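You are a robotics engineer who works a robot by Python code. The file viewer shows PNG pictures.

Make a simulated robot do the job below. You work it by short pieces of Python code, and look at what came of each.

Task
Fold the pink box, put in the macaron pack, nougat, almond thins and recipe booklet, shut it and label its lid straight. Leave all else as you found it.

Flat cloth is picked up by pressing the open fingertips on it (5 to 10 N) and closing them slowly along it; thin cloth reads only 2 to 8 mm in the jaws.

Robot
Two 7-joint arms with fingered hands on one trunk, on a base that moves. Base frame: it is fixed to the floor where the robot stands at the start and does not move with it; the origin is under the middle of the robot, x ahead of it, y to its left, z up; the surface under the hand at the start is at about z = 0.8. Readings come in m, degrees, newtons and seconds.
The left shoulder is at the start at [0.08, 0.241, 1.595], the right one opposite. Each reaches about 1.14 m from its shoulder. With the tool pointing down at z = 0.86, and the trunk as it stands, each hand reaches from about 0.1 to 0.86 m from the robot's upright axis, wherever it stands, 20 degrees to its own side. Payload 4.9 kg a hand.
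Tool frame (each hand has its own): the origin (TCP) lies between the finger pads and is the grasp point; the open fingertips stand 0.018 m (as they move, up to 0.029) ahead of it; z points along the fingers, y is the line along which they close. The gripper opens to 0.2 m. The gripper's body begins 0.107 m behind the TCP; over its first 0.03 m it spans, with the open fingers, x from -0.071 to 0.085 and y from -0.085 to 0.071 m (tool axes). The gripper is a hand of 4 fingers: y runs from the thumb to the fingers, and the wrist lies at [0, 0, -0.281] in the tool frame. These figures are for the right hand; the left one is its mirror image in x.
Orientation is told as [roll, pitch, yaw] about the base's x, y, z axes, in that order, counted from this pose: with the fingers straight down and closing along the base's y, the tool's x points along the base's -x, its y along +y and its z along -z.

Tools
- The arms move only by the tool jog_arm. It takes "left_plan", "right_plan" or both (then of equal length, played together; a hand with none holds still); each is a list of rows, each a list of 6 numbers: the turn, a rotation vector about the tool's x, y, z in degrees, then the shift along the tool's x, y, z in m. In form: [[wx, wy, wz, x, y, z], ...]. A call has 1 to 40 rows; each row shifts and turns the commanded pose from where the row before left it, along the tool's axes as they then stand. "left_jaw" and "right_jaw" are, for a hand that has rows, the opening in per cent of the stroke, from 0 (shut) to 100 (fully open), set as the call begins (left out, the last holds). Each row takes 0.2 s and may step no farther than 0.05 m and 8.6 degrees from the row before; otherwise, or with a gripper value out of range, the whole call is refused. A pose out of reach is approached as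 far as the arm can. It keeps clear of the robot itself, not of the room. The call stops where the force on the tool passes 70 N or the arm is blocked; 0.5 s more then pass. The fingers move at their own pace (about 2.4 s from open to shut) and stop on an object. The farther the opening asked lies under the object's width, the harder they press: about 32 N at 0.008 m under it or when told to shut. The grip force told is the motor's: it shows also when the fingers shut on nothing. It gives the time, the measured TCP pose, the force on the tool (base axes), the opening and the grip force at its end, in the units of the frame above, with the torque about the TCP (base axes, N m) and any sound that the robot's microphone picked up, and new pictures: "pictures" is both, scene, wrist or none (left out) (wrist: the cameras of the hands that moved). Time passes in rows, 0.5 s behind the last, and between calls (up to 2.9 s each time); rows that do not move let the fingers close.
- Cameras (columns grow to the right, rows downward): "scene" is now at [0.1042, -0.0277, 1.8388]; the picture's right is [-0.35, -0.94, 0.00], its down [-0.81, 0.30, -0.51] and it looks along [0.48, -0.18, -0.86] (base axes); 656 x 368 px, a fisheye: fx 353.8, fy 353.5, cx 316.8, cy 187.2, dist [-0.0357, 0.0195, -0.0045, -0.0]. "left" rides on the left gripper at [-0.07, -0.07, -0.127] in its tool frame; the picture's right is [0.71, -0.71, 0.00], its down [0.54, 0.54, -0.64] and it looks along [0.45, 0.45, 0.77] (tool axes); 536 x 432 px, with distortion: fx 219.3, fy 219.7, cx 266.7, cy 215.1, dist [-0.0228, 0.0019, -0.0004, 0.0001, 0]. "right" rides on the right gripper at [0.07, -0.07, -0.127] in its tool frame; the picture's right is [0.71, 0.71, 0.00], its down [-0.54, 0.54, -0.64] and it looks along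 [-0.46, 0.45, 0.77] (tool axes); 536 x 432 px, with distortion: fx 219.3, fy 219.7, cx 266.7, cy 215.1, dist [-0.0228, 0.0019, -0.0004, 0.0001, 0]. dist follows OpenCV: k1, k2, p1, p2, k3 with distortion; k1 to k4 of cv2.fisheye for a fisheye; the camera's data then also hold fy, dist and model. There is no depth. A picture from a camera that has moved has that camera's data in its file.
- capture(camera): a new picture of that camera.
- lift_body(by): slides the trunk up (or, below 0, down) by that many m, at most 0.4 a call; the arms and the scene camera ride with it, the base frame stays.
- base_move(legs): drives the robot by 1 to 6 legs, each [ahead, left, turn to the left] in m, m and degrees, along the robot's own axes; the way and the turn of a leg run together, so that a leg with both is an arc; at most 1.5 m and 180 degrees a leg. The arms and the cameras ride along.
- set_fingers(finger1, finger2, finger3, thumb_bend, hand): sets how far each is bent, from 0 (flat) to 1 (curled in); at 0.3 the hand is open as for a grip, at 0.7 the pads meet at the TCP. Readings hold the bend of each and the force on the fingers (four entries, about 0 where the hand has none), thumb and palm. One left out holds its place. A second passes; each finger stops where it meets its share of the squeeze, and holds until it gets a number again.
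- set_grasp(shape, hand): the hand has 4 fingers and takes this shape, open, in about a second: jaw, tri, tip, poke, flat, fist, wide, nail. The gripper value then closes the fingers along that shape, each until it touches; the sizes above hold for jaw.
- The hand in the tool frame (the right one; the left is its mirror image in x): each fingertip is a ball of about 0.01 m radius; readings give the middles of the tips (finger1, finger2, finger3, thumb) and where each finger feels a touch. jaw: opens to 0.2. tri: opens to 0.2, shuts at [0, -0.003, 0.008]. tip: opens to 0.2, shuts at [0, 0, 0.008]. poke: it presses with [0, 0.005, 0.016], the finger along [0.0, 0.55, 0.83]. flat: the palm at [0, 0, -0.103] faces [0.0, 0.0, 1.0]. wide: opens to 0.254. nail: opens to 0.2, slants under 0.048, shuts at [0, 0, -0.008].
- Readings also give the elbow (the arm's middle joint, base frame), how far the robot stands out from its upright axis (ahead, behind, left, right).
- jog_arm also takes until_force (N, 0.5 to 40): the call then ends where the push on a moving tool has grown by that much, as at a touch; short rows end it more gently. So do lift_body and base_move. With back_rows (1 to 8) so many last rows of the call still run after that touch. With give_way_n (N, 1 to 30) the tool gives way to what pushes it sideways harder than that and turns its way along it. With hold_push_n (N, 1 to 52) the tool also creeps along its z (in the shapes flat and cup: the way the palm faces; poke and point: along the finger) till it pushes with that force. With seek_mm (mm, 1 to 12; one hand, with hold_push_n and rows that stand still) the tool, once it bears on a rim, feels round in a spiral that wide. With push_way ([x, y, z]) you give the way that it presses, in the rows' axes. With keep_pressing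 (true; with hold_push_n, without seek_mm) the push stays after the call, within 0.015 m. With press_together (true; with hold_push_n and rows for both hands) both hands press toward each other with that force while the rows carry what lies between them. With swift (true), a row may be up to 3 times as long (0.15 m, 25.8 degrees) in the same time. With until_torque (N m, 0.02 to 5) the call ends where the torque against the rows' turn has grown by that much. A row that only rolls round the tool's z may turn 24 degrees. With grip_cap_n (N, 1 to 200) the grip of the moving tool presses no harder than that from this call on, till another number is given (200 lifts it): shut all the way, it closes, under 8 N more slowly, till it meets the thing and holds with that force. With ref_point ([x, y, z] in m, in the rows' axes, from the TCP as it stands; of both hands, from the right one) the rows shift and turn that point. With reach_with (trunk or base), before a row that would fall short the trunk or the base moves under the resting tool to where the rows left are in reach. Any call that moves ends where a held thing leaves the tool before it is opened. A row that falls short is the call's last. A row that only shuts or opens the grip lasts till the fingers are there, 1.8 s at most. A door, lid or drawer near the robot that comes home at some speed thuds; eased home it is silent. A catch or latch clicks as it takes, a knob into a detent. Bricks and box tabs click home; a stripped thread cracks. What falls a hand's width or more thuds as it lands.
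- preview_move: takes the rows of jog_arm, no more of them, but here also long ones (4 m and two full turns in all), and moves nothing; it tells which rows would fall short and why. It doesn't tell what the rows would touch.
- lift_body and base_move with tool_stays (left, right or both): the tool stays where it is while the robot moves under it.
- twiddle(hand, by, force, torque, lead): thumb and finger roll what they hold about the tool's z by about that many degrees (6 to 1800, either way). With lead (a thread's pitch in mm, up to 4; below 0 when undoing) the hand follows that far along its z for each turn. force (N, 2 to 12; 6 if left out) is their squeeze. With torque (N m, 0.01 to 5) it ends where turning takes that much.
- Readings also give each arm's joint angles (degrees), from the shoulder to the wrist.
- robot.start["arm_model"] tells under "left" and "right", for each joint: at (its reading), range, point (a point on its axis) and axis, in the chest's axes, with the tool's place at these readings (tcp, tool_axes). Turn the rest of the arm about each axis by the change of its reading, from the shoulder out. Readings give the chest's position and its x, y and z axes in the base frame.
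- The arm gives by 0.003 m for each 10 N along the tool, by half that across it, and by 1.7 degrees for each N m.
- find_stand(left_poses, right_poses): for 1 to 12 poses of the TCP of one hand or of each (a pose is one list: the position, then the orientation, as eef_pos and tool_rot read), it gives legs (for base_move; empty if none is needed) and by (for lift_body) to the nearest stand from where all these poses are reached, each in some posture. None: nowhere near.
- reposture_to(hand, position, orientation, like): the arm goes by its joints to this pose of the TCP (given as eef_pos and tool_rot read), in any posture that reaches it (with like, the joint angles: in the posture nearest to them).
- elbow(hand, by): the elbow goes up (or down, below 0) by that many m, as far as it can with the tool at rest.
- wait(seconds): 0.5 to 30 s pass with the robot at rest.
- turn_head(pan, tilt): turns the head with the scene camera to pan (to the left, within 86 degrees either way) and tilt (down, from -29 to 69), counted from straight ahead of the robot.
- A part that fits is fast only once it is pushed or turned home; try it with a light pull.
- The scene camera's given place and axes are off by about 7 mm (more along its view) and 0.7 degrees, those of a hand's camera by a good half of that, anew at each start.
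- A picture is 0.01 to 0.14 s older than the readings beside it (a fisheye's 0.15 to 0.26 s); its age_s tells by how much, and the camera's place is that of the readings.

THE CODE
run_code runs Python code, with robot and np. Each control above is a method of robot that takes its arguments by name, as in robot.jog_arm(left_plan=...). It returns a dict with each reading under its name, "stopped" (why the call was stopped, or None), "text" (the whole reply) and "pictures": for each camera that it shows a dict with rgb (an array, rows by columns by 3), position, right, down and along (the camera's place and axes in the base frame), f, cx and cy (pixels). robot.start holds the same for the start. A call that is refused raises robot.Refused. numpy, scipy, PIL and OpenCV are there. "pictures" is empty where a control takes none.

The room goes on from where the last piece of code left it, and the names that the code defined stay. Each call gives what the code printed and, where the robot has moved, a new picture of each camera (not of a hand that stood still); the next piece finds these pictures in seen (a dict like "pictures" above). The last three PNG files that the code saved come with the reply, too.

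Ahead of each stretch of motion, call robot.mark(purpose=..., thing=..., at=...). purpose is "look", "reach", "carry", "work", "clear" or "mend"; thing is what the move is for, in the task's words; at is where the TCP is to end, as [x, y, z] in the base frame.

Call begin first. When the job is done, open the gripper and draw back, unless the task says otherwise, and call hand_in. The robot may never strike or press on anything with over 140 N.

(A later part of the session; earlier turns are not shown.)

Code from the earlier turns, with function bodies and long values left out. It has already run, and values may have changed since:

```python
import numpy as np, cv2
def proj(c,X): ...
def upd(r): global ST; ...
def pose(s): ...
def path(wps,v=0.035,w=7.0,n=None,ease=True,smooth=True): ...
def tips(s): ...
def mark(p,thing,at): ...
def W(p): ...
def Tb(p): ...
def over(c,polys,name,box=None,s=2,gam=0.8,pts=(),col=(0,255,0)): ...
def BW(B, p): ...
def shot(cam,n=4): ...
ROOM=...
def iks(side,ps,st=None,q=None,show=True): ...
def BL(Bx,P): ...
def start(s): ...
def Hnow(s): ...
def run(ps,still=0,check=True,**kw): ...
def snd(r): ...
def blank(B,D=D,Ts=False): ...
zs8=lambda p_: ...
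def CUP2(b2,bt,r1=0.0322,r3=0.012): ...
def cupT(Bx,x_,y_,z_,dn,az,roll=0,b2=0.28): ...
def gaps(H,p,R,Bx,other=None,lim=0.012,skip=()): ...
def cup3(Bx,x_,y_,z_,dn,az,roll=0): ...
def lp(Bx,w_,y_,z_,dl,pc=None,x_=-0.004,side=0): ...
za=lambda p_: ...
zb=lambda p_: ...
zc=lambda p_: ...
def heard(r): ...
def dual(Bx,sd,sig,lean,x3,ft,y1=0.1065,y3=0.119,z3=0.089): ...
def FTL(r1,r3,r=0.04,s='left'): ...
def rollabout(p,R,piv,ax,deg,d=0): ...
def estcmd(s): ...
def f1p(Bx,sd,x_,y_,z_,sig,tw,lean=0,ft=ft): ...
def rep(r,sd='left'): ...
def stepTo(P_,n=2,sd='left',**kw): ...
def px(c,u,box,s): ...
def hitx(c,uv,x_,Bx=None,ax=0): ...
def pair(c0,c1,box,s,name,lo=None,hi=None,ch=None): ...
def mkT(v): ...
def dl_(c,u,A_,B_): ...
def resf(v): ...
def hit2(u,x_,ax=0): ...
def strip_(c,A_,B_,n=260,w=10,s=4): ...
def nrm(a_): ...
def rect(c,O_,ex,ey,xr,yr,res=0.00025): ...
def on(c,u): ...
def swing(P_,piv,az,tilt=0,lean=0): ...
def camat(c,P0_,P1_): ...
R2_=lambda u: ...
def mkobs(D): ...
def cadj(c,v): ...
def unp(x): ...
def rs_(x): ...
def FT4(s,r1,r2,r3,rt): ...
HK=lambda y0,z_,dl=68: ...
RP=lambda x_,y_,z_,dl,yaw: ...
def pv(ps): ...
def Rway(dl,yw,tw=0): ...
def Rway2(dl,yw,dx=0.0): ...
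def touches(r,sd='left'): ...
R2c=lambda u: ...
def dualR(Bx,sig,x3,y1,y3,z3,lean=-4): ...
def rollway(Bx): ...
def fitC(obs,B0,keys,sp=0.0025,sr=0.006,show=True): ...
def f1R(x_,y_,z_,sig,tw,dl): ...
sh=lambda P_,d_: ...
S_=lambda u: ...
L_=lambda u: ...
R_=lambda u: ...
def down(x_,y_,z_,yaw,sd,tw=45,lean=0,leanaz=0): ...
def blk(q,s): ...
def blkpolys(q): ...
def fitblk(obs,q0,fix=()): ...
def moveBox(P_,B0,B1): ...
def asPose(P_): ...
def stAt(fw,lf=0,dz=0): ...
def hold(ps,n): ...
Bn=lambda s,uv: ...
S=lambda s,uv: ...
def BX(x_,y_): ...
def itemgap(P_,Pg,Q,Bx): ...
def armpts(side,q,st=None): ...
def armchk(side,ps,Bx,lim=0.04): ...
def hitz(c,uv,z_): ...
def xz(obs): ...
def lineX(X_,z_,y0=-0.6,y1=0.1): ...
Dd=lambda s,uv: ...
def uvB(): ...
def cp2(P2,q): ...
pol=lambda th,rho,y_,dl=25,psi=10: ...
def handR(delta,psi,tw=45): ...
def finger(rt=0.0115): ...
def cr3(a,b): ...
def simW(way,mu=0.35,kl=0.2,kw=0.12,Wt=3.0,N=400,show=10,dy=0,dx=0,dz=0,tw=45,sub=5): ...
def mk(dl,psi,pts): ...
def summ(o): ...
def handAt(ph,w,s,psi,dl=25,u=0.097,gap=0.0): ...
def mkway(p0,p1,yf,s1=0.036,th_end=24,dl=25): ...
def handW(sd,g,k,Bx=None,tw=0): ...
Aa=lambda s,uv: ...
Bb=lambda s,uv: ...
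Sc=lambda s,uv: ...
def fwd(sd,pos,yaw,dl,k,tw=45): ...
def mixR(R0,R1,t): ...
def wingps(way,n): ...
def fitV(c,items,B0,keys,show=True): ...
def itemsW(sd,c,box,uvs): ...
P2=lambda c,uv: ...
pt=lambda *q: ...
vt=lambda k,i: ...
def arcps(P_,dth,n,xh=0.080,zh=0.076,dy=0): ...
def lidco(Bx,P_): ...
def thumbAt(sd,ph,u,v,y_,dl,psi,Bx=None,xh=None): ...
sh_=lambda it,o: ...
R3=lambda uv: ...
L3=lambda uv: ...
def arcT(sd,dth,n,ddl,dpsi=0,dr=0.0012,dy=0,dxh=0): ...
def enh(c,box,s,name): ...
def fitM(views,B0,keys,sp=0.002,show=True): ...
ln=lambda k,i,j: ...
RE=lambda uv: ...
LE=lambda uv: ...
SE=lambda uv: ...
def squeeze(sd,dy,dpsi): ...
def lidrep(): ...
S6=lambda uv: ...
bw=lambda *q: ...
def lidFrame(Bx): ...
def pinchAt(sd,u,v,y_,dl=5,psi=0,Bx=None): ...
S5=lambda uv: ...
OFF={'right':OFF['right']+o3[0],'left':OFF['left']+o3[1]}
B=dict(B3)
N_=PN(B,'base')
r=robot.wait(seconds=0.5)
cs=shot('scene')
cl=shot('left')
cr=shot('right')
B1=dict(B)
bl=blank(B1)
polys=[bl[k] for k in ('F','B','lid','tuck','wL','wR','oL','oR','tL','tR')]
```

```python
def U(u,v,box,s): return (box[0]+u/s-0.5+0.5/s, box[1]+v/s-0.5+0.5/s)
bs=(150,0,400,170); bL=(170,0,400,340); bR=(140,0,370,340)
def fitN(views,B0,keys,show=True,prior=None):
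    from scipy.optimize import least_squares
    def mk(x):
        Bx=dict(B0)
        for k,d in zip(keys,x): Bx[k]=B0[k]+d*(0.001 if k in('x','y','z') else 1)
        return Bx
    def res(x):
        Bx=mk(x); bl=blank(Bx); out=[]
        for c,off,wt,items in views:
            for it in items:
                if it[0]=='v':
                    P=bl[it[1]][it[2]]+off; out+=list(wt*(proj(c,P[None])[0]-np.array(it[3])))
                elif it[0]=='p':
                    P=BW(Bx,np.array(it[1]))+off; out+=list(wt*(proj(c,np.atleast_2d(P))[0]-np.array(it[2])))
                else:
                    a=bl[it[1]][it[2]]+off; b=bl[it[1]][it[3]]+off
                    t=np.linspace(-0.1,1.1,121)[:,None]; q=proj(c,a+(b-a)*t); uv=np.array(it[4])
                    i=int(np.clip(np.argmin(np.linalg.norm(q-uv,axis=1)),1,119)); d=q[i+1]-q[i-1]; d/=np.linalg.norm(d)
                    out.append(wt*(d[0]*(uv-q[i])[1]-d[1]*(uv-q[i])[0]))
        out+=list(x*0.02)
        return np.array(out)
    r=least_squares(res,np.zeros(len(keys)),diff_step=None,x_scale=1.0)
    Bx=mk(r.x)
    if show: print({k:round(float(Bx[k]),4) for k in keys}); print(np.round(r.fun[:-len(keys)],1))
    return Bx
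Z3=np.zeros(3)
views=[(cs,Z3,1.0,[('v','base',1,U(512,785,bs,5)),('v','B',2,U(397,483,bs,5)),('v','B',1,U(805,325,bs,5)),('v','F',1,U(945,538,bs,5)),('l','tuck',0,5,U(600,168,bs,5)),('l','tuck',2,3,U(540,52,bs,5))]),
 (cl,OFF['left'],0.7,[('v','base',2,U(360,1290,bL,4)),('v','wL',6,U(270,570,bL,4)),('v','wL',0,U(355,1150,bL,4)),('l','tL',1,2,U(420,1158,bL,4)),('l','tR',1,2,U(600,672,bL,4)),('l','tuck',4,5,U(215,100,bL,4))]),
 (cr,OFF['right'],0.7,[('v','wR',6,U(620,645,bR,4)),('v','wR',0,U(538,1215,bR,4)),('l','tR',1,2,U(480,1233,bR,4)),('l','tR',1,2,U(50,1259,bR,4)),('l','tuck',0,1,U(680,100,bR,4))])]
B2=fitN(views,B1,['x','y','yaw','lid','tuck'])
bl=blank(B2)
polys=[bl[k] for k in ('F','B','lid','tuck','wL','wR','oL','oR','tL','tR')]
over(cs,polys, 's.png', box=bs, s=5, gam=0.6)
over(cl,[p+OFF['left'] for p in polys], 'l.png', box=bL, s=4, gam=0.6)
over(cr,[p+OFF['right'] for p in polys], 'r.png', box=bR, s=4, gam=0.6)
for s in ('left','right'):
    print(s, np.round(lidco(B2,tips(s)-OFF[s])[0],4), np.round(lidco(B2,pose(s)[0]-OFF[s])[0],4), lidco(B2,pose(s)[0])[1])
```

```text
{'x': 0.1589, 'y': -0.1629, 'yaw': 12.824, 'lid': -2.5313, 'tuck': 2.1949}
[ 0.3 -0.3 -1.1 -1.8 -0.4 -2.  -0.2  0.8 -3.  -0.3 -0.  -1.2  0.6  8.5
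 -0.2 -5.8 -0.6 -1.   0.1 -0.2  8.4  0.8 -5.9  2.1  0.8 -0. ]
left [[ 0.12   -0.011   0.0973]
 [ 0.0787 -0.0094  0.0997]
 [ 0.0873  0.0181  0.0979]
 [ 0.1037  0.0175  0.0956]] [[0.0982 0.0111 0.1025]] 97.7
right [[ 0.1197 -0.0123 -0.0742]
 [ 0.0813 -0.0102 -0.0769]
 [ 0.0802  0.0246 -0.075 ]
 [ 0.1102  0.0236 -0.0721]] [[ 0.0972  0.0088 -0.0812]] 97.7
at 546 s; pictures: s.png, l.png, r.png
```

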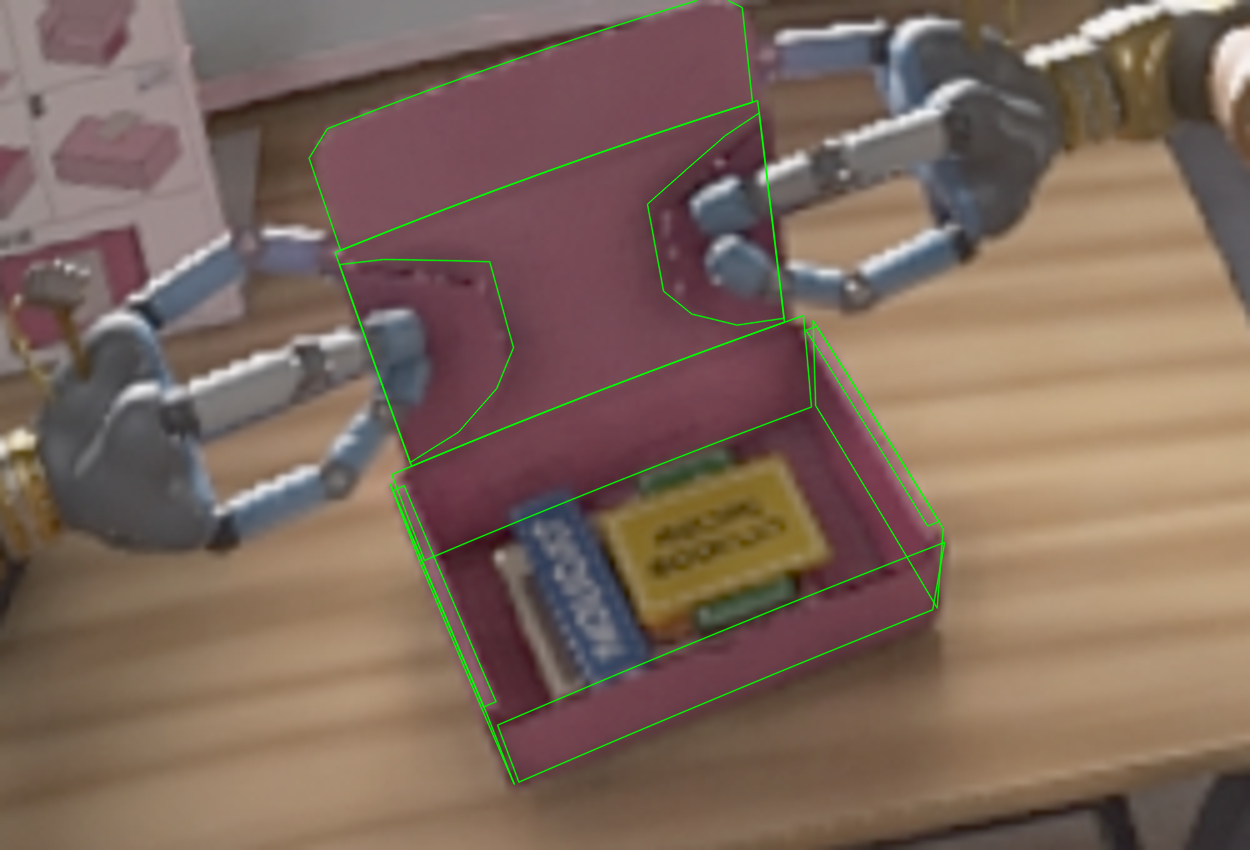

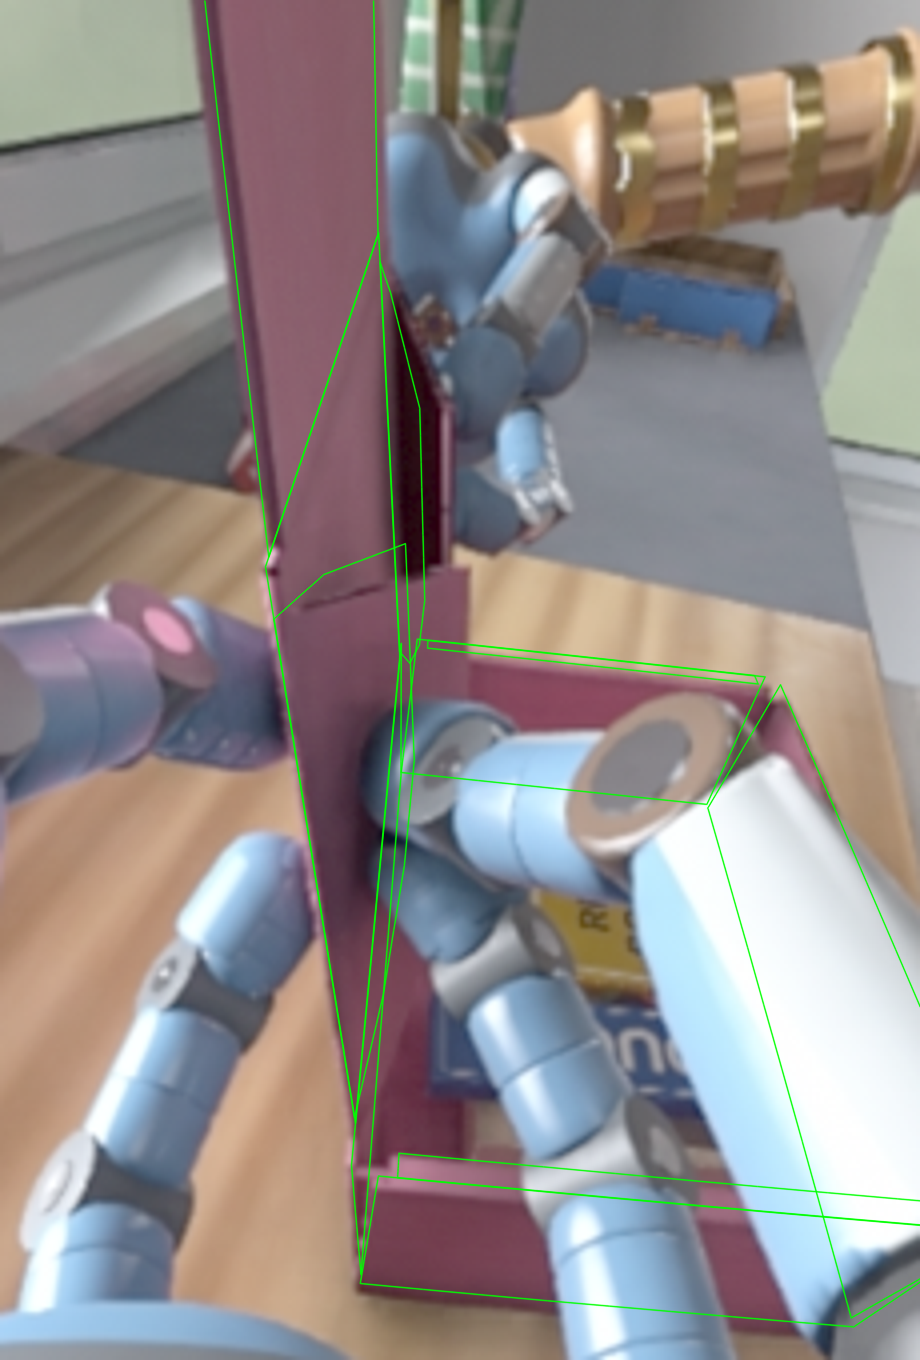

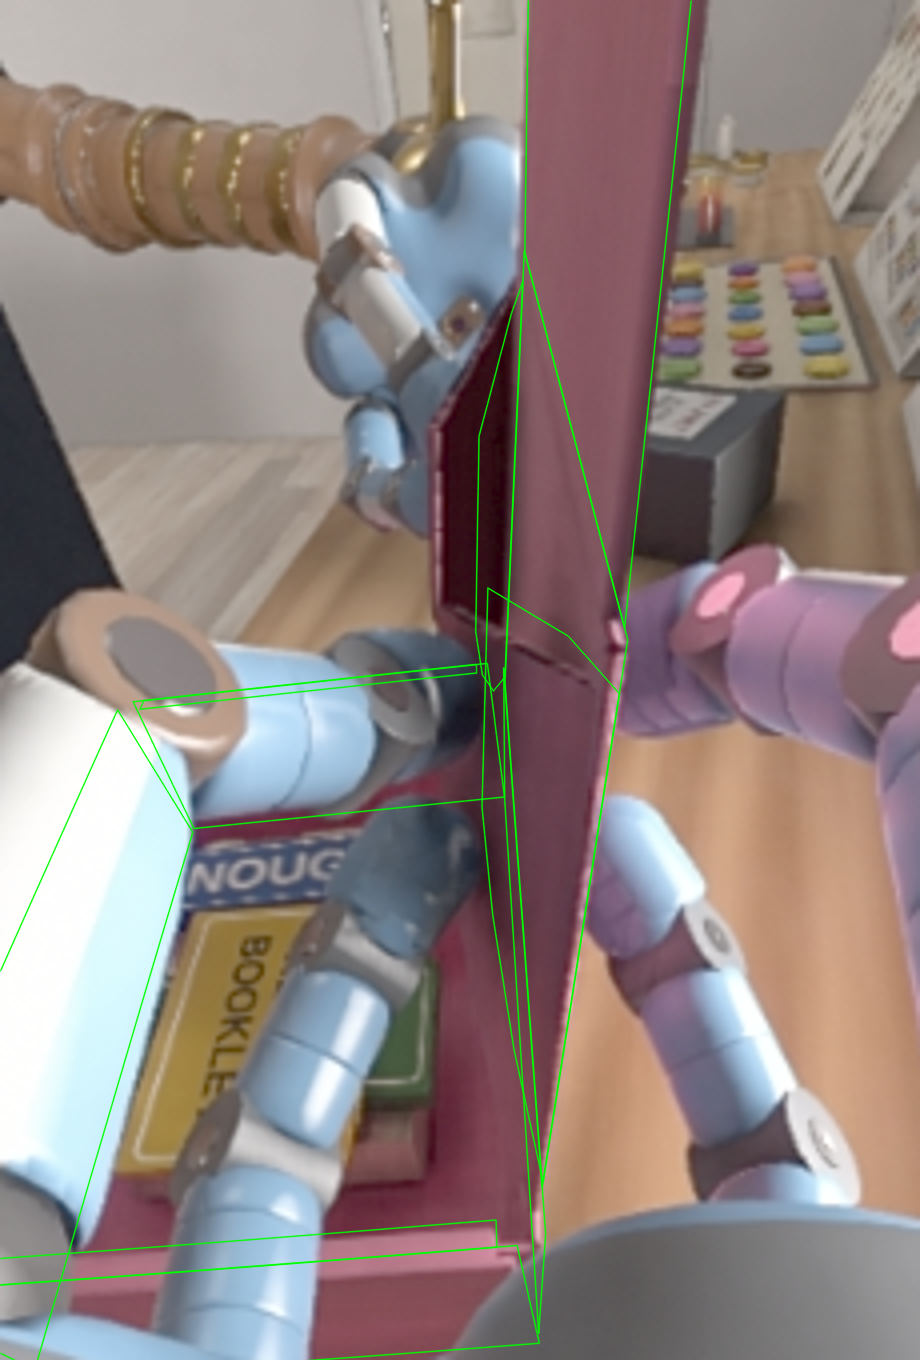

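```python
B.update(B2); B['wL']=155; B['wR']=158
import dis
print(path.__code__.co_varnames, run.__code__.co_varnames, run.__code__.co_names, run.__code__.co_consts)
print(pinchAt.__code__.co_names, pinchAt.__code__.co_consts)
print(lidFrame(B))
q=pinchAt('left',0.098,0.0,0.10,5,-3,B); print(q, pose('left'))
q=pinchAt('right',0.098,0.0,0.08,5,-3,B); print(q, pose('right'))
pl=path([start('left'),(start('left')[0]+np.array([0,0,0.001]),start('left')[1])],n=3); print(pl)
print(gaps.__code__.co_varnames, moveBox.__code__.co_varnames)
```

```text
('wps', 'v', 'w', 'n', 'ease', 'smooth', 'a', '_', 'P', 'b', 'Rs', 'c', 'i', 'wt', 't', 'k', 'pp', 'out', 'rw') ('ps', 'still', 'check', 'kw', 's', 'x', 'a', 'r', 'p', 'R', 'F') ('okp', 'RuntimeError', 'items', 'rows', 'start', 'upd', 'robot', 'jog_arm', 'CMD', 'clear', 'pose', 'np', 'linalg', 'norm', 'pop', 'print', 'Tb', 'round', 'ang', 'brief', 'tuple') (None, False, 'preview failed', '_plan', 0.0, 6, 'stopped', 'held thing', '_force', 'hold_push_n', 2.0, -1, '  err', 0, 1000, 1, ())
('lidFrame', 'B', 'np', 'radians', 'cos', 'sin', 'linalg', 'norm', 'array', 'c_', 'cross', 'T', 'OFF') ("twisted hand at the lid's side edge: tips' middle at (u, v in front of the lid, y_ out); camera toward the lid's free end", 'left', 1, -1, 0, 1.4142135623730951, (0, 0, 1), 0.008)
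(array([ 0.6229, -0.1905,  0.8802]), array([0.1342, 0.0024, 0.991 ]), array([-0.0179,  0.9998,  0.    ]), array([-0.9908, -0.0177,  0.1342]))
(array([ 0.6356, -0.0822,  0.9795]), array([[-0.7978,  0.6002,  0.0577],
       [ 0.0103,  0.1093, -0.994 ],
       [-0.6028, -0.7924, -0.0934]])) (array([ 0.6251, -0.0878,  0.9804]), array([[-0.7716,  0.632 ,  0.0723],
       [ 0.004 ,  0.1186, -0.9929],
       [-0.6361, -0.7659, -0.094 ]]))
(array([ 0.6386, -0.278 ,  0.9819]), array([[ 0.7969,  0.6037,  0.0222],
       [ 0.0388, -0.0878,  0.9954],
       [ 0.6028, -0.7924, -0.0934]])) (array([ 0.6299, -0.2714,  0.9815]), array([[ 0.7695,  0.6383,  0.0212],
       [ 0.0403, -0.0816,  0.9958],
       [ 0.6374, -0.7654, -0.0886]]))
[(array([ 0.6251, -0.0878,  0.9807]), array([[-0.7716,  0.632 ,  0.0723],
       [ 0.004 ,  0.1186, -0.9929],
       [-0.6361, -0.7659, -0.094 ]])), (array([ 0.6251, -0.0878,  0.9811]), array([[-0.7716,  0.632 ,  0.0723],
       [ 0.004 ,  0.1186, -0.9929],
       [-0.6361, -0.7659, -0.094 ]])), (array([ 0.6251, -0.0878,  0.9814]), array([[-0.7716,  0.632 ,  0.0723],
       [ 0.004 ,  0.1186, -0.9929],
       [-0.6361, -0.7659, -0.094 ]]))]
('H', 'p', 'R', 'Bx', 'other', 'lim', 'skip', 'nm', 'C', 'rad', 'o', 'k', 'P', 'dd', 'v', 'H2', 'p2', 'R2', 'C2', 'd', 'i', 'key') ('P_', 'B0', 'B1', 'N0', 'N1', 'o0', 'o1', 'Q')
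at 546 s; pictures: none, as the robot has not moved
```

```python
o,eu,ey,ev=lidFrame(B)
p,R=start('right'); PR_=(p-0.004*ev,R)
mark('work','lid and right wing of the pink box',PR_[0])
r=run({'right':path([start('right'),PR_],n=2)},still=2,right_jaw=0,grip_cap_n=22)
print(r['right_finger forces'],r['right_fingertips'])
p,R=start('left'); PL_=(p-0.005*ev-0.012*ey,R)
mark('work','lid and left wing of the pink box',PL_[0])
r=run({'left':path([start('left'),PL_],n=3)},still=1)
print(r['left_finger forces'],r['left_fingertips'], r['right_force'])
```

```text
err right [1.1 2.  0.6] 0.4
t 547.1 stopped: None
  right [ 0.2708 -0.2189  0.1816] F(table) [-1.1  0.7 -1.9] w 0.0297 ff [7.4, 9.8, 9.4, 0.0, 9.9, 0.1] q [35, 54, -76, 48, 139, -86, 36]
    left_touch : [[-0.0234, -0.0059, 0.0038], [0.004, 0.0208, 0.0044], None, None]
    right_touch : [[0.0131, -0.005, 0.001], [-0.0037, 0.0118, 0.0038], [-0.0095, 0.0018, 0.0098], [0.0038, -0.0093, 0.005]]
[7.4, 9.8, 9.4, 0.0, 9.9, 0.1] [[0.0181, 0.0005, 0.0011], [0.0013, 0.017, 0.0039], [-0.0126, -0.0014, 0.0017], [0.0, -0.0139, 0.0043]]
  err left [-0.4  1.2  1.4] 0.1
t 548.4 stopped: None
  left [ 0.2308 -0.0521  0.1817] F(table) [-0.7  4.5  0.6] w 0.0196 ff [0.7, 2.9, 0.1, 0.0, 0.1, 0.1] q [66, 43, -93, 88, 129, -49, 50]
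    left_touch : [[-0.0202, -0.0056, 0.0029], [0.0052, 0.0181, 0.0038], None, None]
    right_touch : [[0.0125, -0.0051, 0.001], [-0.0048, 0.0113, 0.0035], [-0.0087, 0.0021, 0.0097], [0.0036, -0.0081, 0.0038]]
[0.7, 2.9, 0.1, 0.0, 0.1, 0.1] [[-0.0263, 0.0008, 0.0039], [-0.0002, 0.0242, 0.0041], [0.0126, 0.0035, 0.0051], [0.0, -0.0059, 0.0062]] [-0.8, -5.0, -2.4]
at 548 s; pictures: scene, right, left
```

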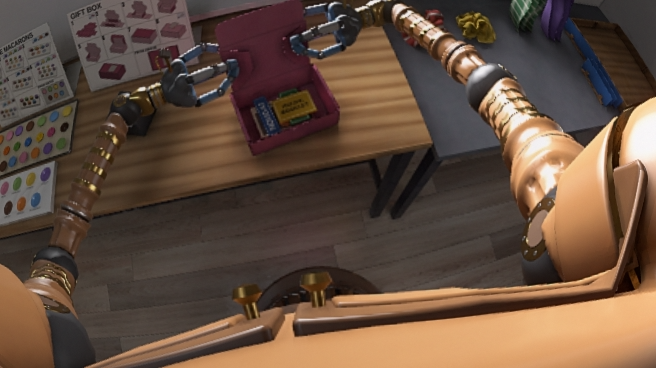

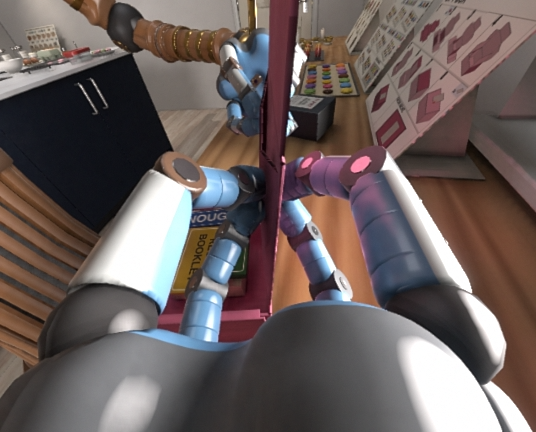

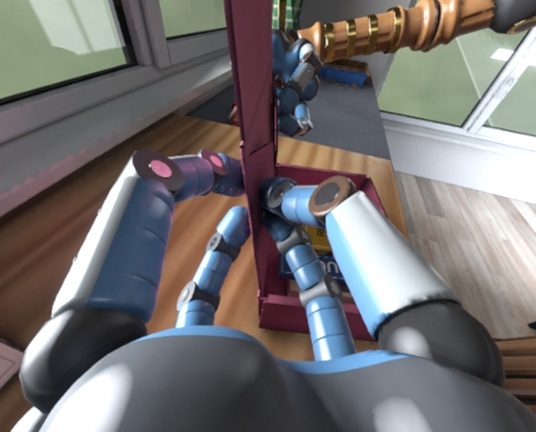

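```python
r=run({'left':hold([start('left')],2)},still=1,left_jaw=0,grip_cap_n=22)
print(r['left_finger forces'],r['left_fingertips'], r['right_force'], r['right_finger forces'], r['right_fingertips'])
cs=shot('scene'); cl=shot('left'); cr=shot('right')
bl=blank(B)
polys=[bl[k] for k in ('F','B','lid','tuck','oL','oR','tL','tR')]
over(cs,polys, 's.png', box=bs, s=5, gam=0.6)
over(cl,[p+OFF['left'] for p in polys], 'l.png', box=bL, s=4, gam=0.6)
over(cr,[p+OFF['right'] for p in polys], 'r.png', box=bR, s=4, gam=0.6)
```

```text
err left [-0.3  1.1  2.6] 0.3
t 549.5 stopped: None
  left [ 0.231  -0.0523  0.1829] F(table) [-0.7  4.5  0.3] w 0.0176 ff [9.1, 11.7, 0.1, 0.1, 25.9, 0.1] q [66, 43, -93, 88, 129, -49, 50]
    left_touch : [[-0.0155, -0.0031, 0.0009], [0.0045, 0.0169, 0.0046], None, [0.0004, -0.0009, 0.006]]
    right_touch : [[0.0128, -0.0054, 0.0022], [-0.0044, 0.0109, 0.003], [-0.0087, 0.0017, 0.0094], [0.0047, -0.0091, 0.0065]]
[9.1, 11.7, 0.1, 0.1, 25.9, 0.1] [[-0.0207, 0.0014, 0.0018], [-0.0008, 0.0223, 0.0034], [0.0112, 0.0042, 0.0042], [-0.0004, -0.0053, 0.0051]] [-0.3, -4.0, -1.3] [13.3, 12.3, 13.5, 0.1, 14.8, 0.0] [[0.0176, 0.0003, -0.0002], [0.0009, 0.0156, 0.0033], [-0.0129, -0.0019, 0.0021], [0.0004, -0.0143, 0.0039]]
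at 549 s; pictures: scene, s.png, l.png, r.png
```

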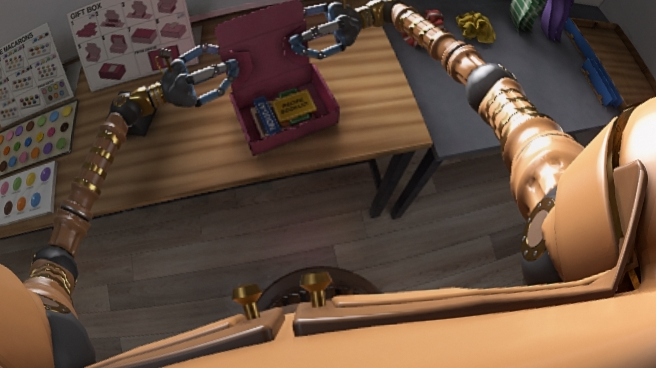

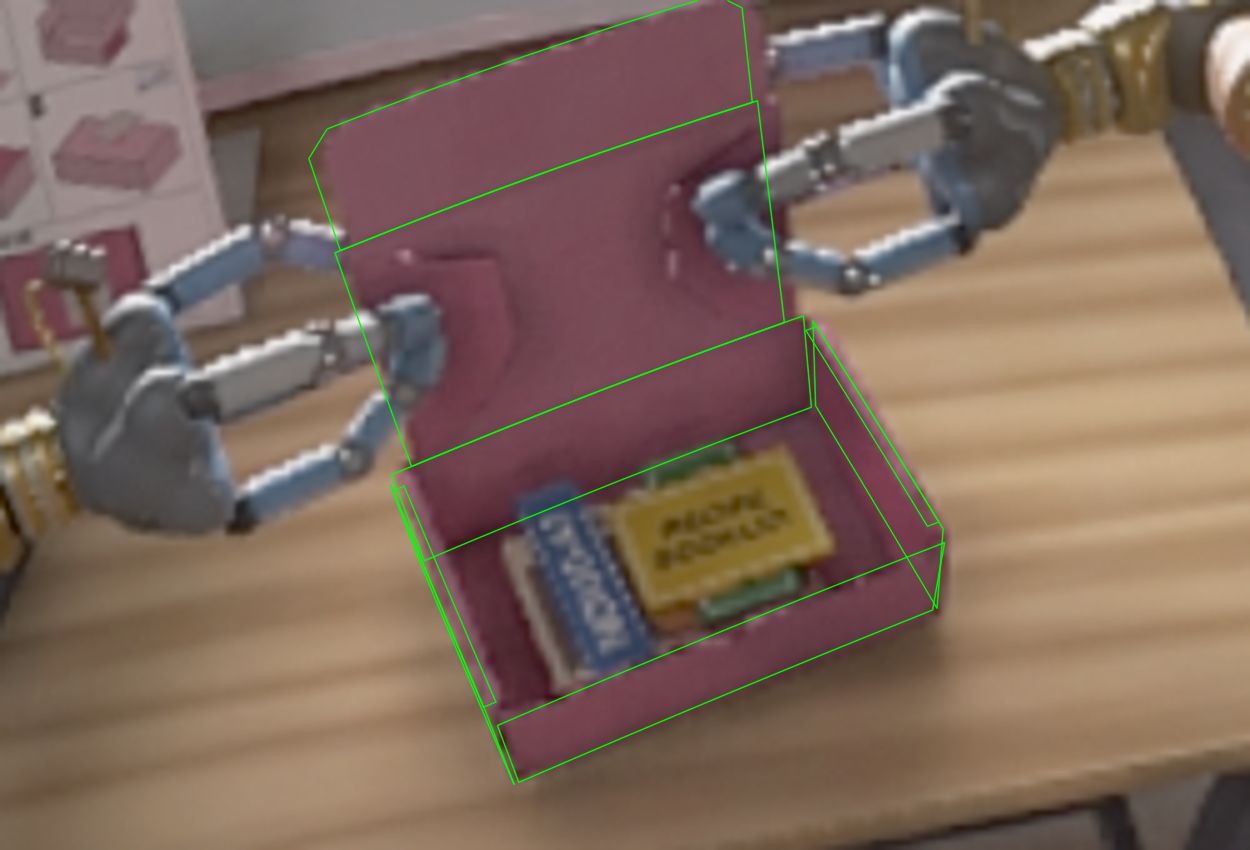

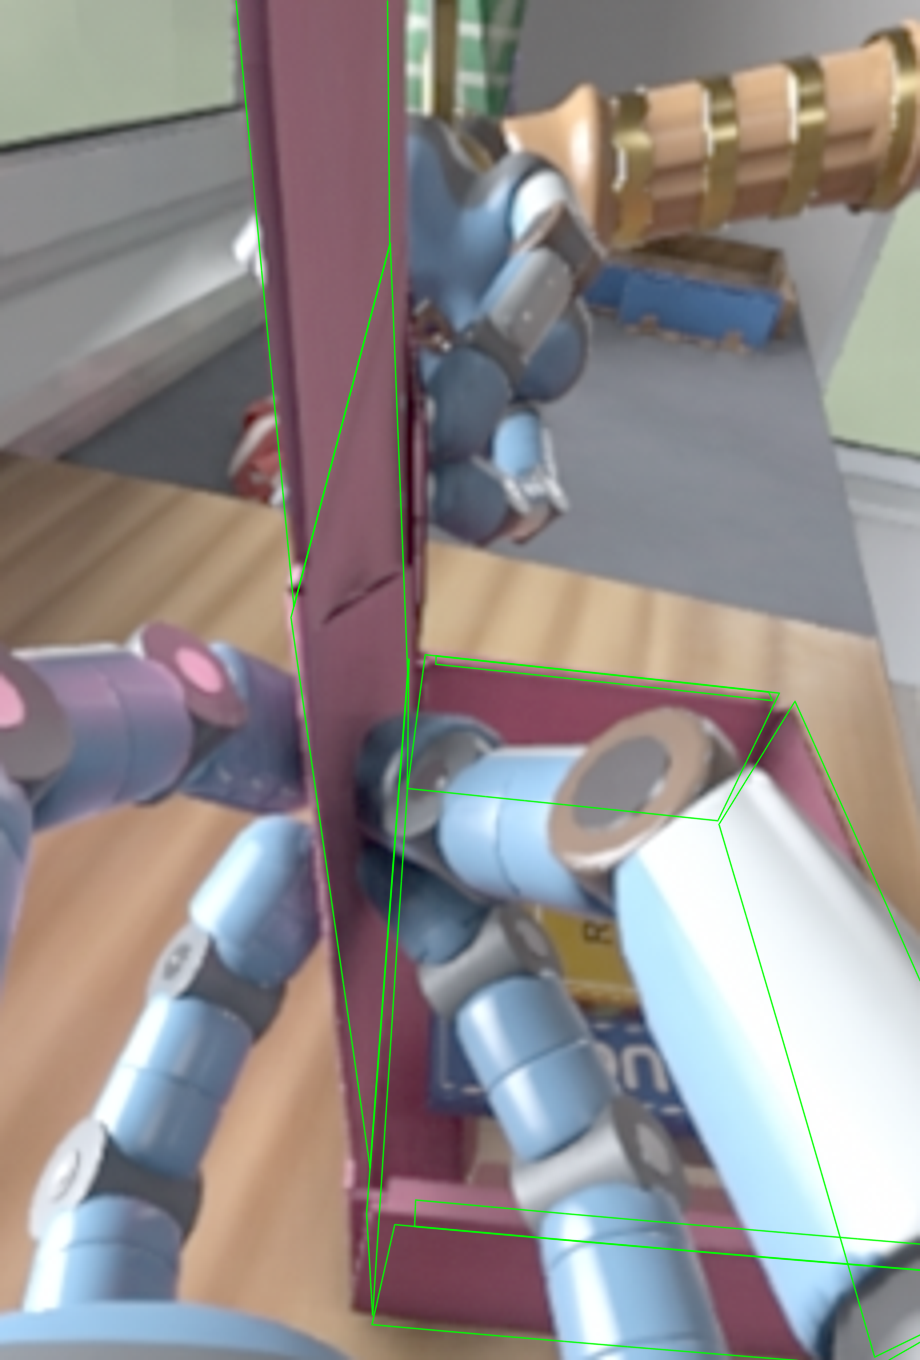

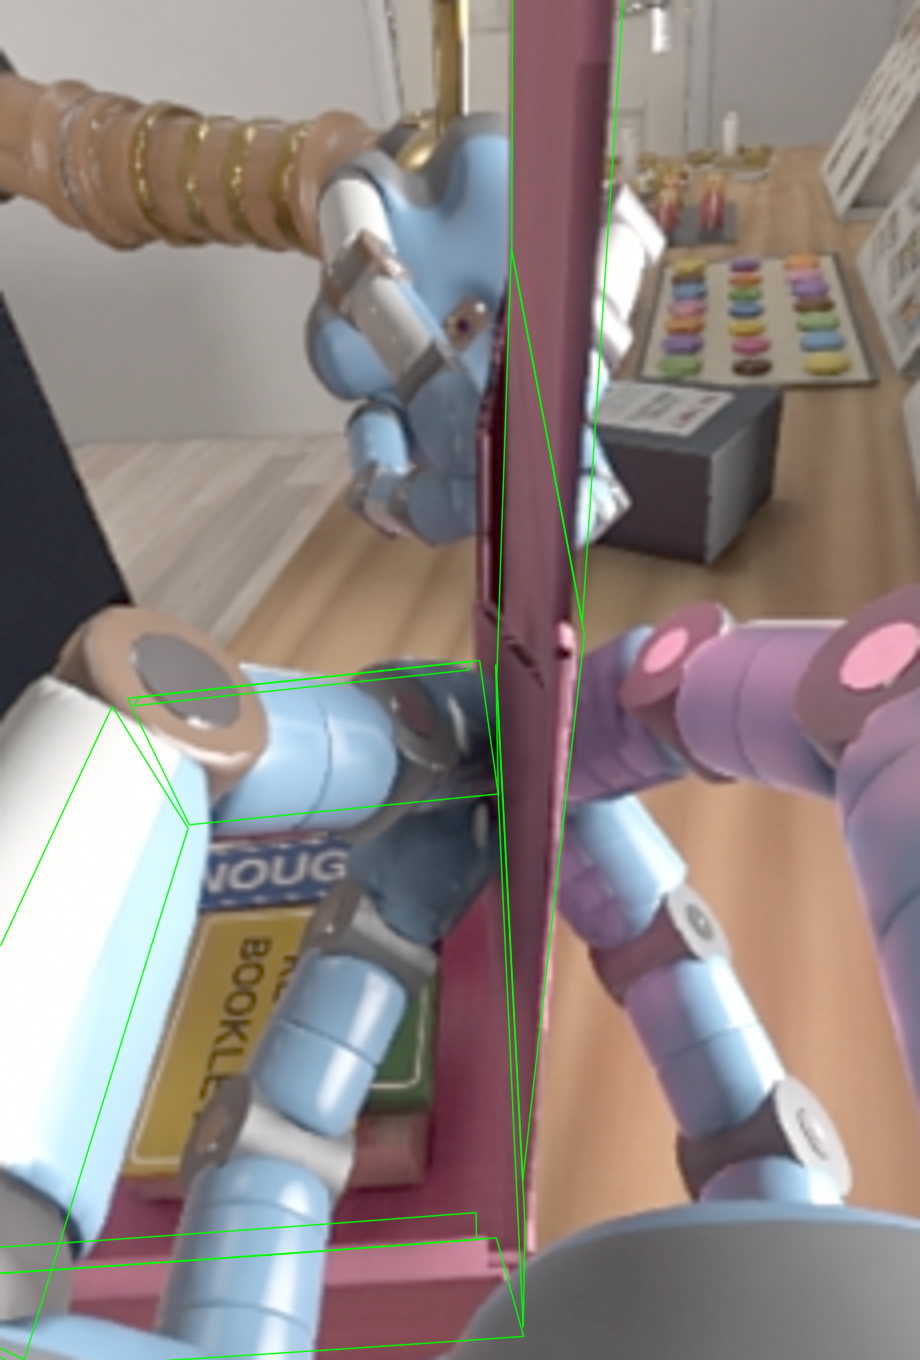

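```python
views=[(cs,Z3,1.0,[('v','base',1,U(513,778,bs,5)),('v','B',2,U(402,475,bs,5)),('v','B',1,U(812,318,bs,5)),('v','F',1,U(948,533,bs,5))]),
 (cl,OFF['left'],0.7,[('v','base',2,U(355,1308,bL,4)),('v','lid',2,U(297,575,bL,4)),('l','lid',2,3,U(312,780,bL,4)),('l','lid',2,3,U(346,1150,bL,4)),('l','tL',1,2,U(420,1178,bL,4)),('l','tR',1,2,U(600,682,bL,4)),('l','tuck',4,5,U(257,100,bL,4))]),
 (cr,OFF['right'],0.7,[('v','lid',1,U(566,628,bR,4)),('l','lid',0,1,U(560,800,bR,4)),('l','lid',0,1,U(532,1200,bR,4)),('l','tR',1,2,U(480,1238,bR,4)),('l','tR',1,2,U(100,1259,bR,4)),('l','tuck',0,1,U(592,100,bR,4))])]
B2=fitN(views,B,['x','y','yaw','lid','tuck']); B.update(B2); B['wL']=B['wR']=175
for s in ('left','right'):
    print(s, np.round(lidco(B,tips(s)-OFF[s])[0],4), np.round(lidco(B,pose(s)[0]-OFF[s])[0],4), lidco(B,pose(s)[0])[1])
def lidT(Bx):
    o,eu,ey,ev=lidFrame(Bx); return o,np.c_[eu,ey,np.cross(eu,ey)]
def withLid(P,B0,B1,off):
    o0,M0=lidT(B0); o1,M1=lidT(B1); Q=M1@M0.T
    return (o1+off+Q@(P[0]-off-o0),Q@P[1])
def phi(Bx): return lidco(Bx,np.zeros(3))[1]
print(phi(B), ROOM if not callable(ROOM) else '')
```

```text
{'x': 0.1637, 'y': -0.1657, 'yaw': 12.1923, 'lid': -0.5553, 'tuck': 0.3965}
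[ 0.4 -0.9 -1.1 -2.2 -0.7 -1.7 -0.3  0.6  0.  -0.3 -0.2  3.2  0.4  0.8
  0.7 -1.   0.1  0.3  4.4  0.2 -0.4  1.3  0.9 -0.1]
left [[ 0.1145 -0.0078  0.0947]
 [ 0.0857 -0.0086  0.0958]
 [ 0.0898  0.0126  0.0931]
 [ 0.1045  0.011   0.091 ]] [[0.101  0.0079 0.0966]] 95.7
right [[ 0.1103 -0.0089 -0.0782]
 [ 0.0874 -0.0081 -0.0767]
 [ 0.09    0.0141 -0.077 ]
 [ 0.108   0.0135 -0.0736]] [[ 0.098   0.0037 -0.0787]] 95.7
95.7 {'table': ((-0.004, -1.3, -0.035), (0.7, 1.5, 0.0025)), 'disp': ((0.2, 0.213, 0), (0.348, 0.364, 0.076)), 'card': ((0.435, 0.07, 0), (0.6, 0.5, 0.3)), 'sill': ((0.603, -1.2, 0.04), (0.8, 0.2, 0.075)), 'label': ((0.177, 0.24, 0.07), (0.316, 0.36, 0.078))}
at 549 s; pictures: none, as the robot has not moved
```

```python
B0_=dict(B); S0={s:start(s) for s in ('left','right')}
B4=dict(B); B4.update(x=0.185,y=-0.122,yaw=0.0,lid=B['lid']+phi(B)-45)
def mixB(Ba,Bb,t): return {k:(Ba[k]+(Bb[k]-Ba[k])*t) for k in Ba}
def lidPath(ts,Ba=None,Bb=None,S=None,sides=('left','right')):
    return {s:[withLid(S[s],Ba,mixB(Ba,Bb,t),OFF[s]) for t in ts] for s in sides}
ts=np.linspace(0,1,13)[1:]
ps=lidPath(ts,B0_,B4,S0)
print(pv(ps))
for s in ('left','right'):
    iks(s,ps[s][2::3])
    H=Hnow(s)
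    for i in (5,11):
        o_='right' if s=='left' else 'left'
        print(s,i,gaps(H,ps[s][i][0]-OFF[s],ps[s][i][1],mixB(B0_,B4,ts[i]),lim=0.03,skip=('lid','wL','wR')))
```

```text
every row is in reach
left ik [ 62.  35. -81.  75. 127. -71.  -8.] err 0.0001
left 5 {'tuck:f1': 22}
left 11 {'tuck:f1': 22, 'eFL:f3': 24, 'eBL:f3': 19, 'oL:f3': 8, 'tL:f3': 8, 'iL:f3': 12, 'disp:wrist': 29, 'label:wrist': 22}
right ik [ 57.  33. -77.  76. 122. -70.  -5.] err 0.0
right 5 {'tuck:f1': 21, 'tuck:th': 30, 'eBR:f3': 27, 'oR:f3': 27, 'tR:f3': 27, 'iR:f3': 28}
right 11 {'tuck:f1': 21, 'tuck:th': 30, 'eFR:f3': 19, 'eBR:f3': 7, 'oR:f3': -4, 'tR:f3': -4, 'iR:f3': -1}
at 549 s; pictures: scene
```

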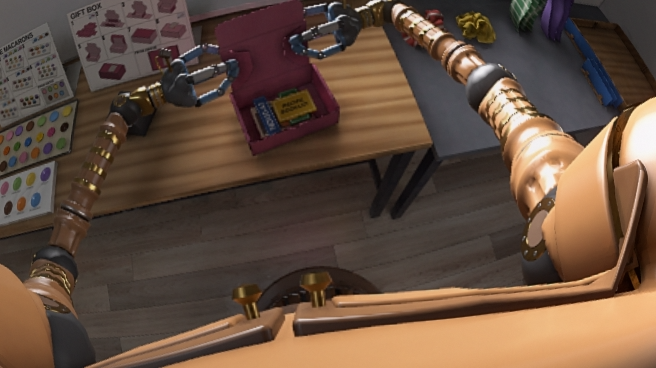

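```python
B4.update(lid=B0_['lid']+phi(B0_)-53)
def moment(r,Bx,sides=('left','right')):
    o,eu,ey,ev=lidFrame(Bx); M=0; F=0
    for s in sides:
        f=np.array(r.get(s+'_mean force',r[s+'_force'])); T=np.array(r[s+'_torque']); p=np.array(r[s+'_eef_pos'])
        m=np.cross(p-o,f)+T; M=M+m; F=F+f
        print('  ',s,'f(u,y,v)',np.round([f@eu,f@ey,f@ev],2),'T(u,y,v)',np.round([T@eu,T@ey,T@ev],2),'ff',r[s+'_finger forces'])
    print('  M about hinge',round(float(M@ey),3),'F table',np.round(N_.T@F if False else Tb(W(np.zeros(3))+F),2))
moment(r,B)
ps=lidPath([0.04,0.13,0.25,0.36,0.42],B0_,B4,S0)
mark('work','lid of the pink box',withLid(S0['right'],B0_,B4,OFF['right'])[0])
r=run(ps,still=2)
B.update(mixB(B0_,B4,0.42)); moment(r,B); print(phi(B))
```

```text
left f(u,y,v) [ 0.35  4.59 -0.26] T(u,y,v) [-0.12  0.01 -0.09] ff [9.1, 11.7, 0.1, 0.1, 25.9, 0.1]
   right f(u,y,v) [-2.29 -4.06  0.54] T(u,y,v) [0.15 0.01 0.07] ff [13.3, 12.3, 13.5, 0.1, 14.8, 0.0]
  M about hinge -0.013 F table [-0.58  0.41 -1.9 ]
  err left [-1.4  1.9  0.4] 0.5
  err right [1.4 0.1 2.4] 0.8
t 551.4 stopped: None
  left [ 0.2182 -0.0432  0.1766] F(table) [-1.4  3.6  1.8] w 0.017 ff [11.0, 11.0, 0.0, 0.0, 0.0, 0.0] q [66, 40, -89, 85, 126, -57, 32]
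  right [ 0.2449 -0.2152  0.1802] F(table) [ 1.  -4.5 -1.5] w 0.0305 ff [16.5, 11.3, 17.8, 0.0, 12.6, 0.1] q [45, 47, -77, 63, 134, -77, 24]
    left_touch : [[-0.0171, -0.002, 0.0017], [0.0053, 0.0155, 0.0041], None, None]
    right_touch : [[0.0125, -0.0053, 0.0023], [-0.0038, 0.0114, 0.0026], [-0.0092, 0.0022, 0.0115], [0.0035, -0.0091, 0.0052]]
   left f(u,y,v) [1.98 3.78 0.57] T(u,y,v) [-0.16  0.12 -0.08] ff [11.0, 11.0, 0.0, 0.0, 0.0, 0.0]
   right f(u,y,v) [-1.53 -4.61 -0.08] T(u,y,v) [0.22 0.17 0.04] ff [16.5, 11.3, 17.8, 0.0, 12.6, 0.1]
  M about hinge 0.256 F table [-0.47 -0.89  0.33]
77.8
at 551 s; pictures: scene, right, left
```

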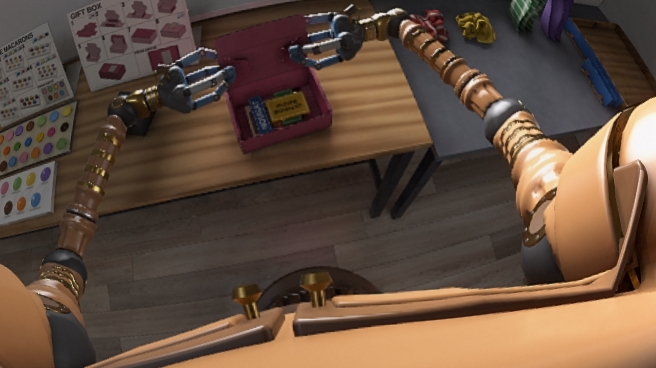

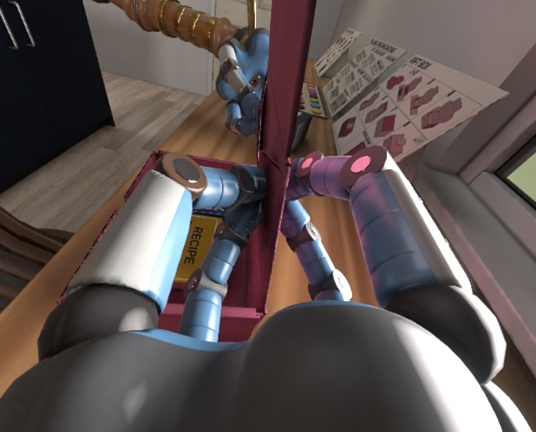

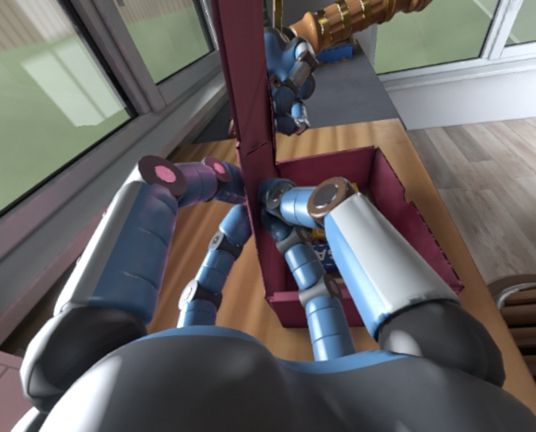

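```python
def look3(keys=('F','B','lid','tuck','oL','oR','tL','tR'),bs_=None,bL_=None,bR_=None,sl=4,Bx=None):
    global cs,cl,cr
    cs=shot('scene'); cl=shot('left'); cr=shot('right')
    bl=blank(Bx or B); polys=[bl[k] for k in keys]
    over(cs,polys, 's.png', box=bs_ or bs, s=5, gam=0.6)
    over(cl,[p+OFF['left'] for p in polys], 'l.png', box=bL_ or bL, s=sl, gam=0.6)
    over(cr,[p+OFF['right'] for p in polys], 'r.png', box=bR_ or bR, s=sl, gam=0.6)
bL=(170,40,480,360); bR=(50,40,360,360)
look3(sl=3)
```

```text
at 551 s; pictures: s.png, l.png, r.png
```

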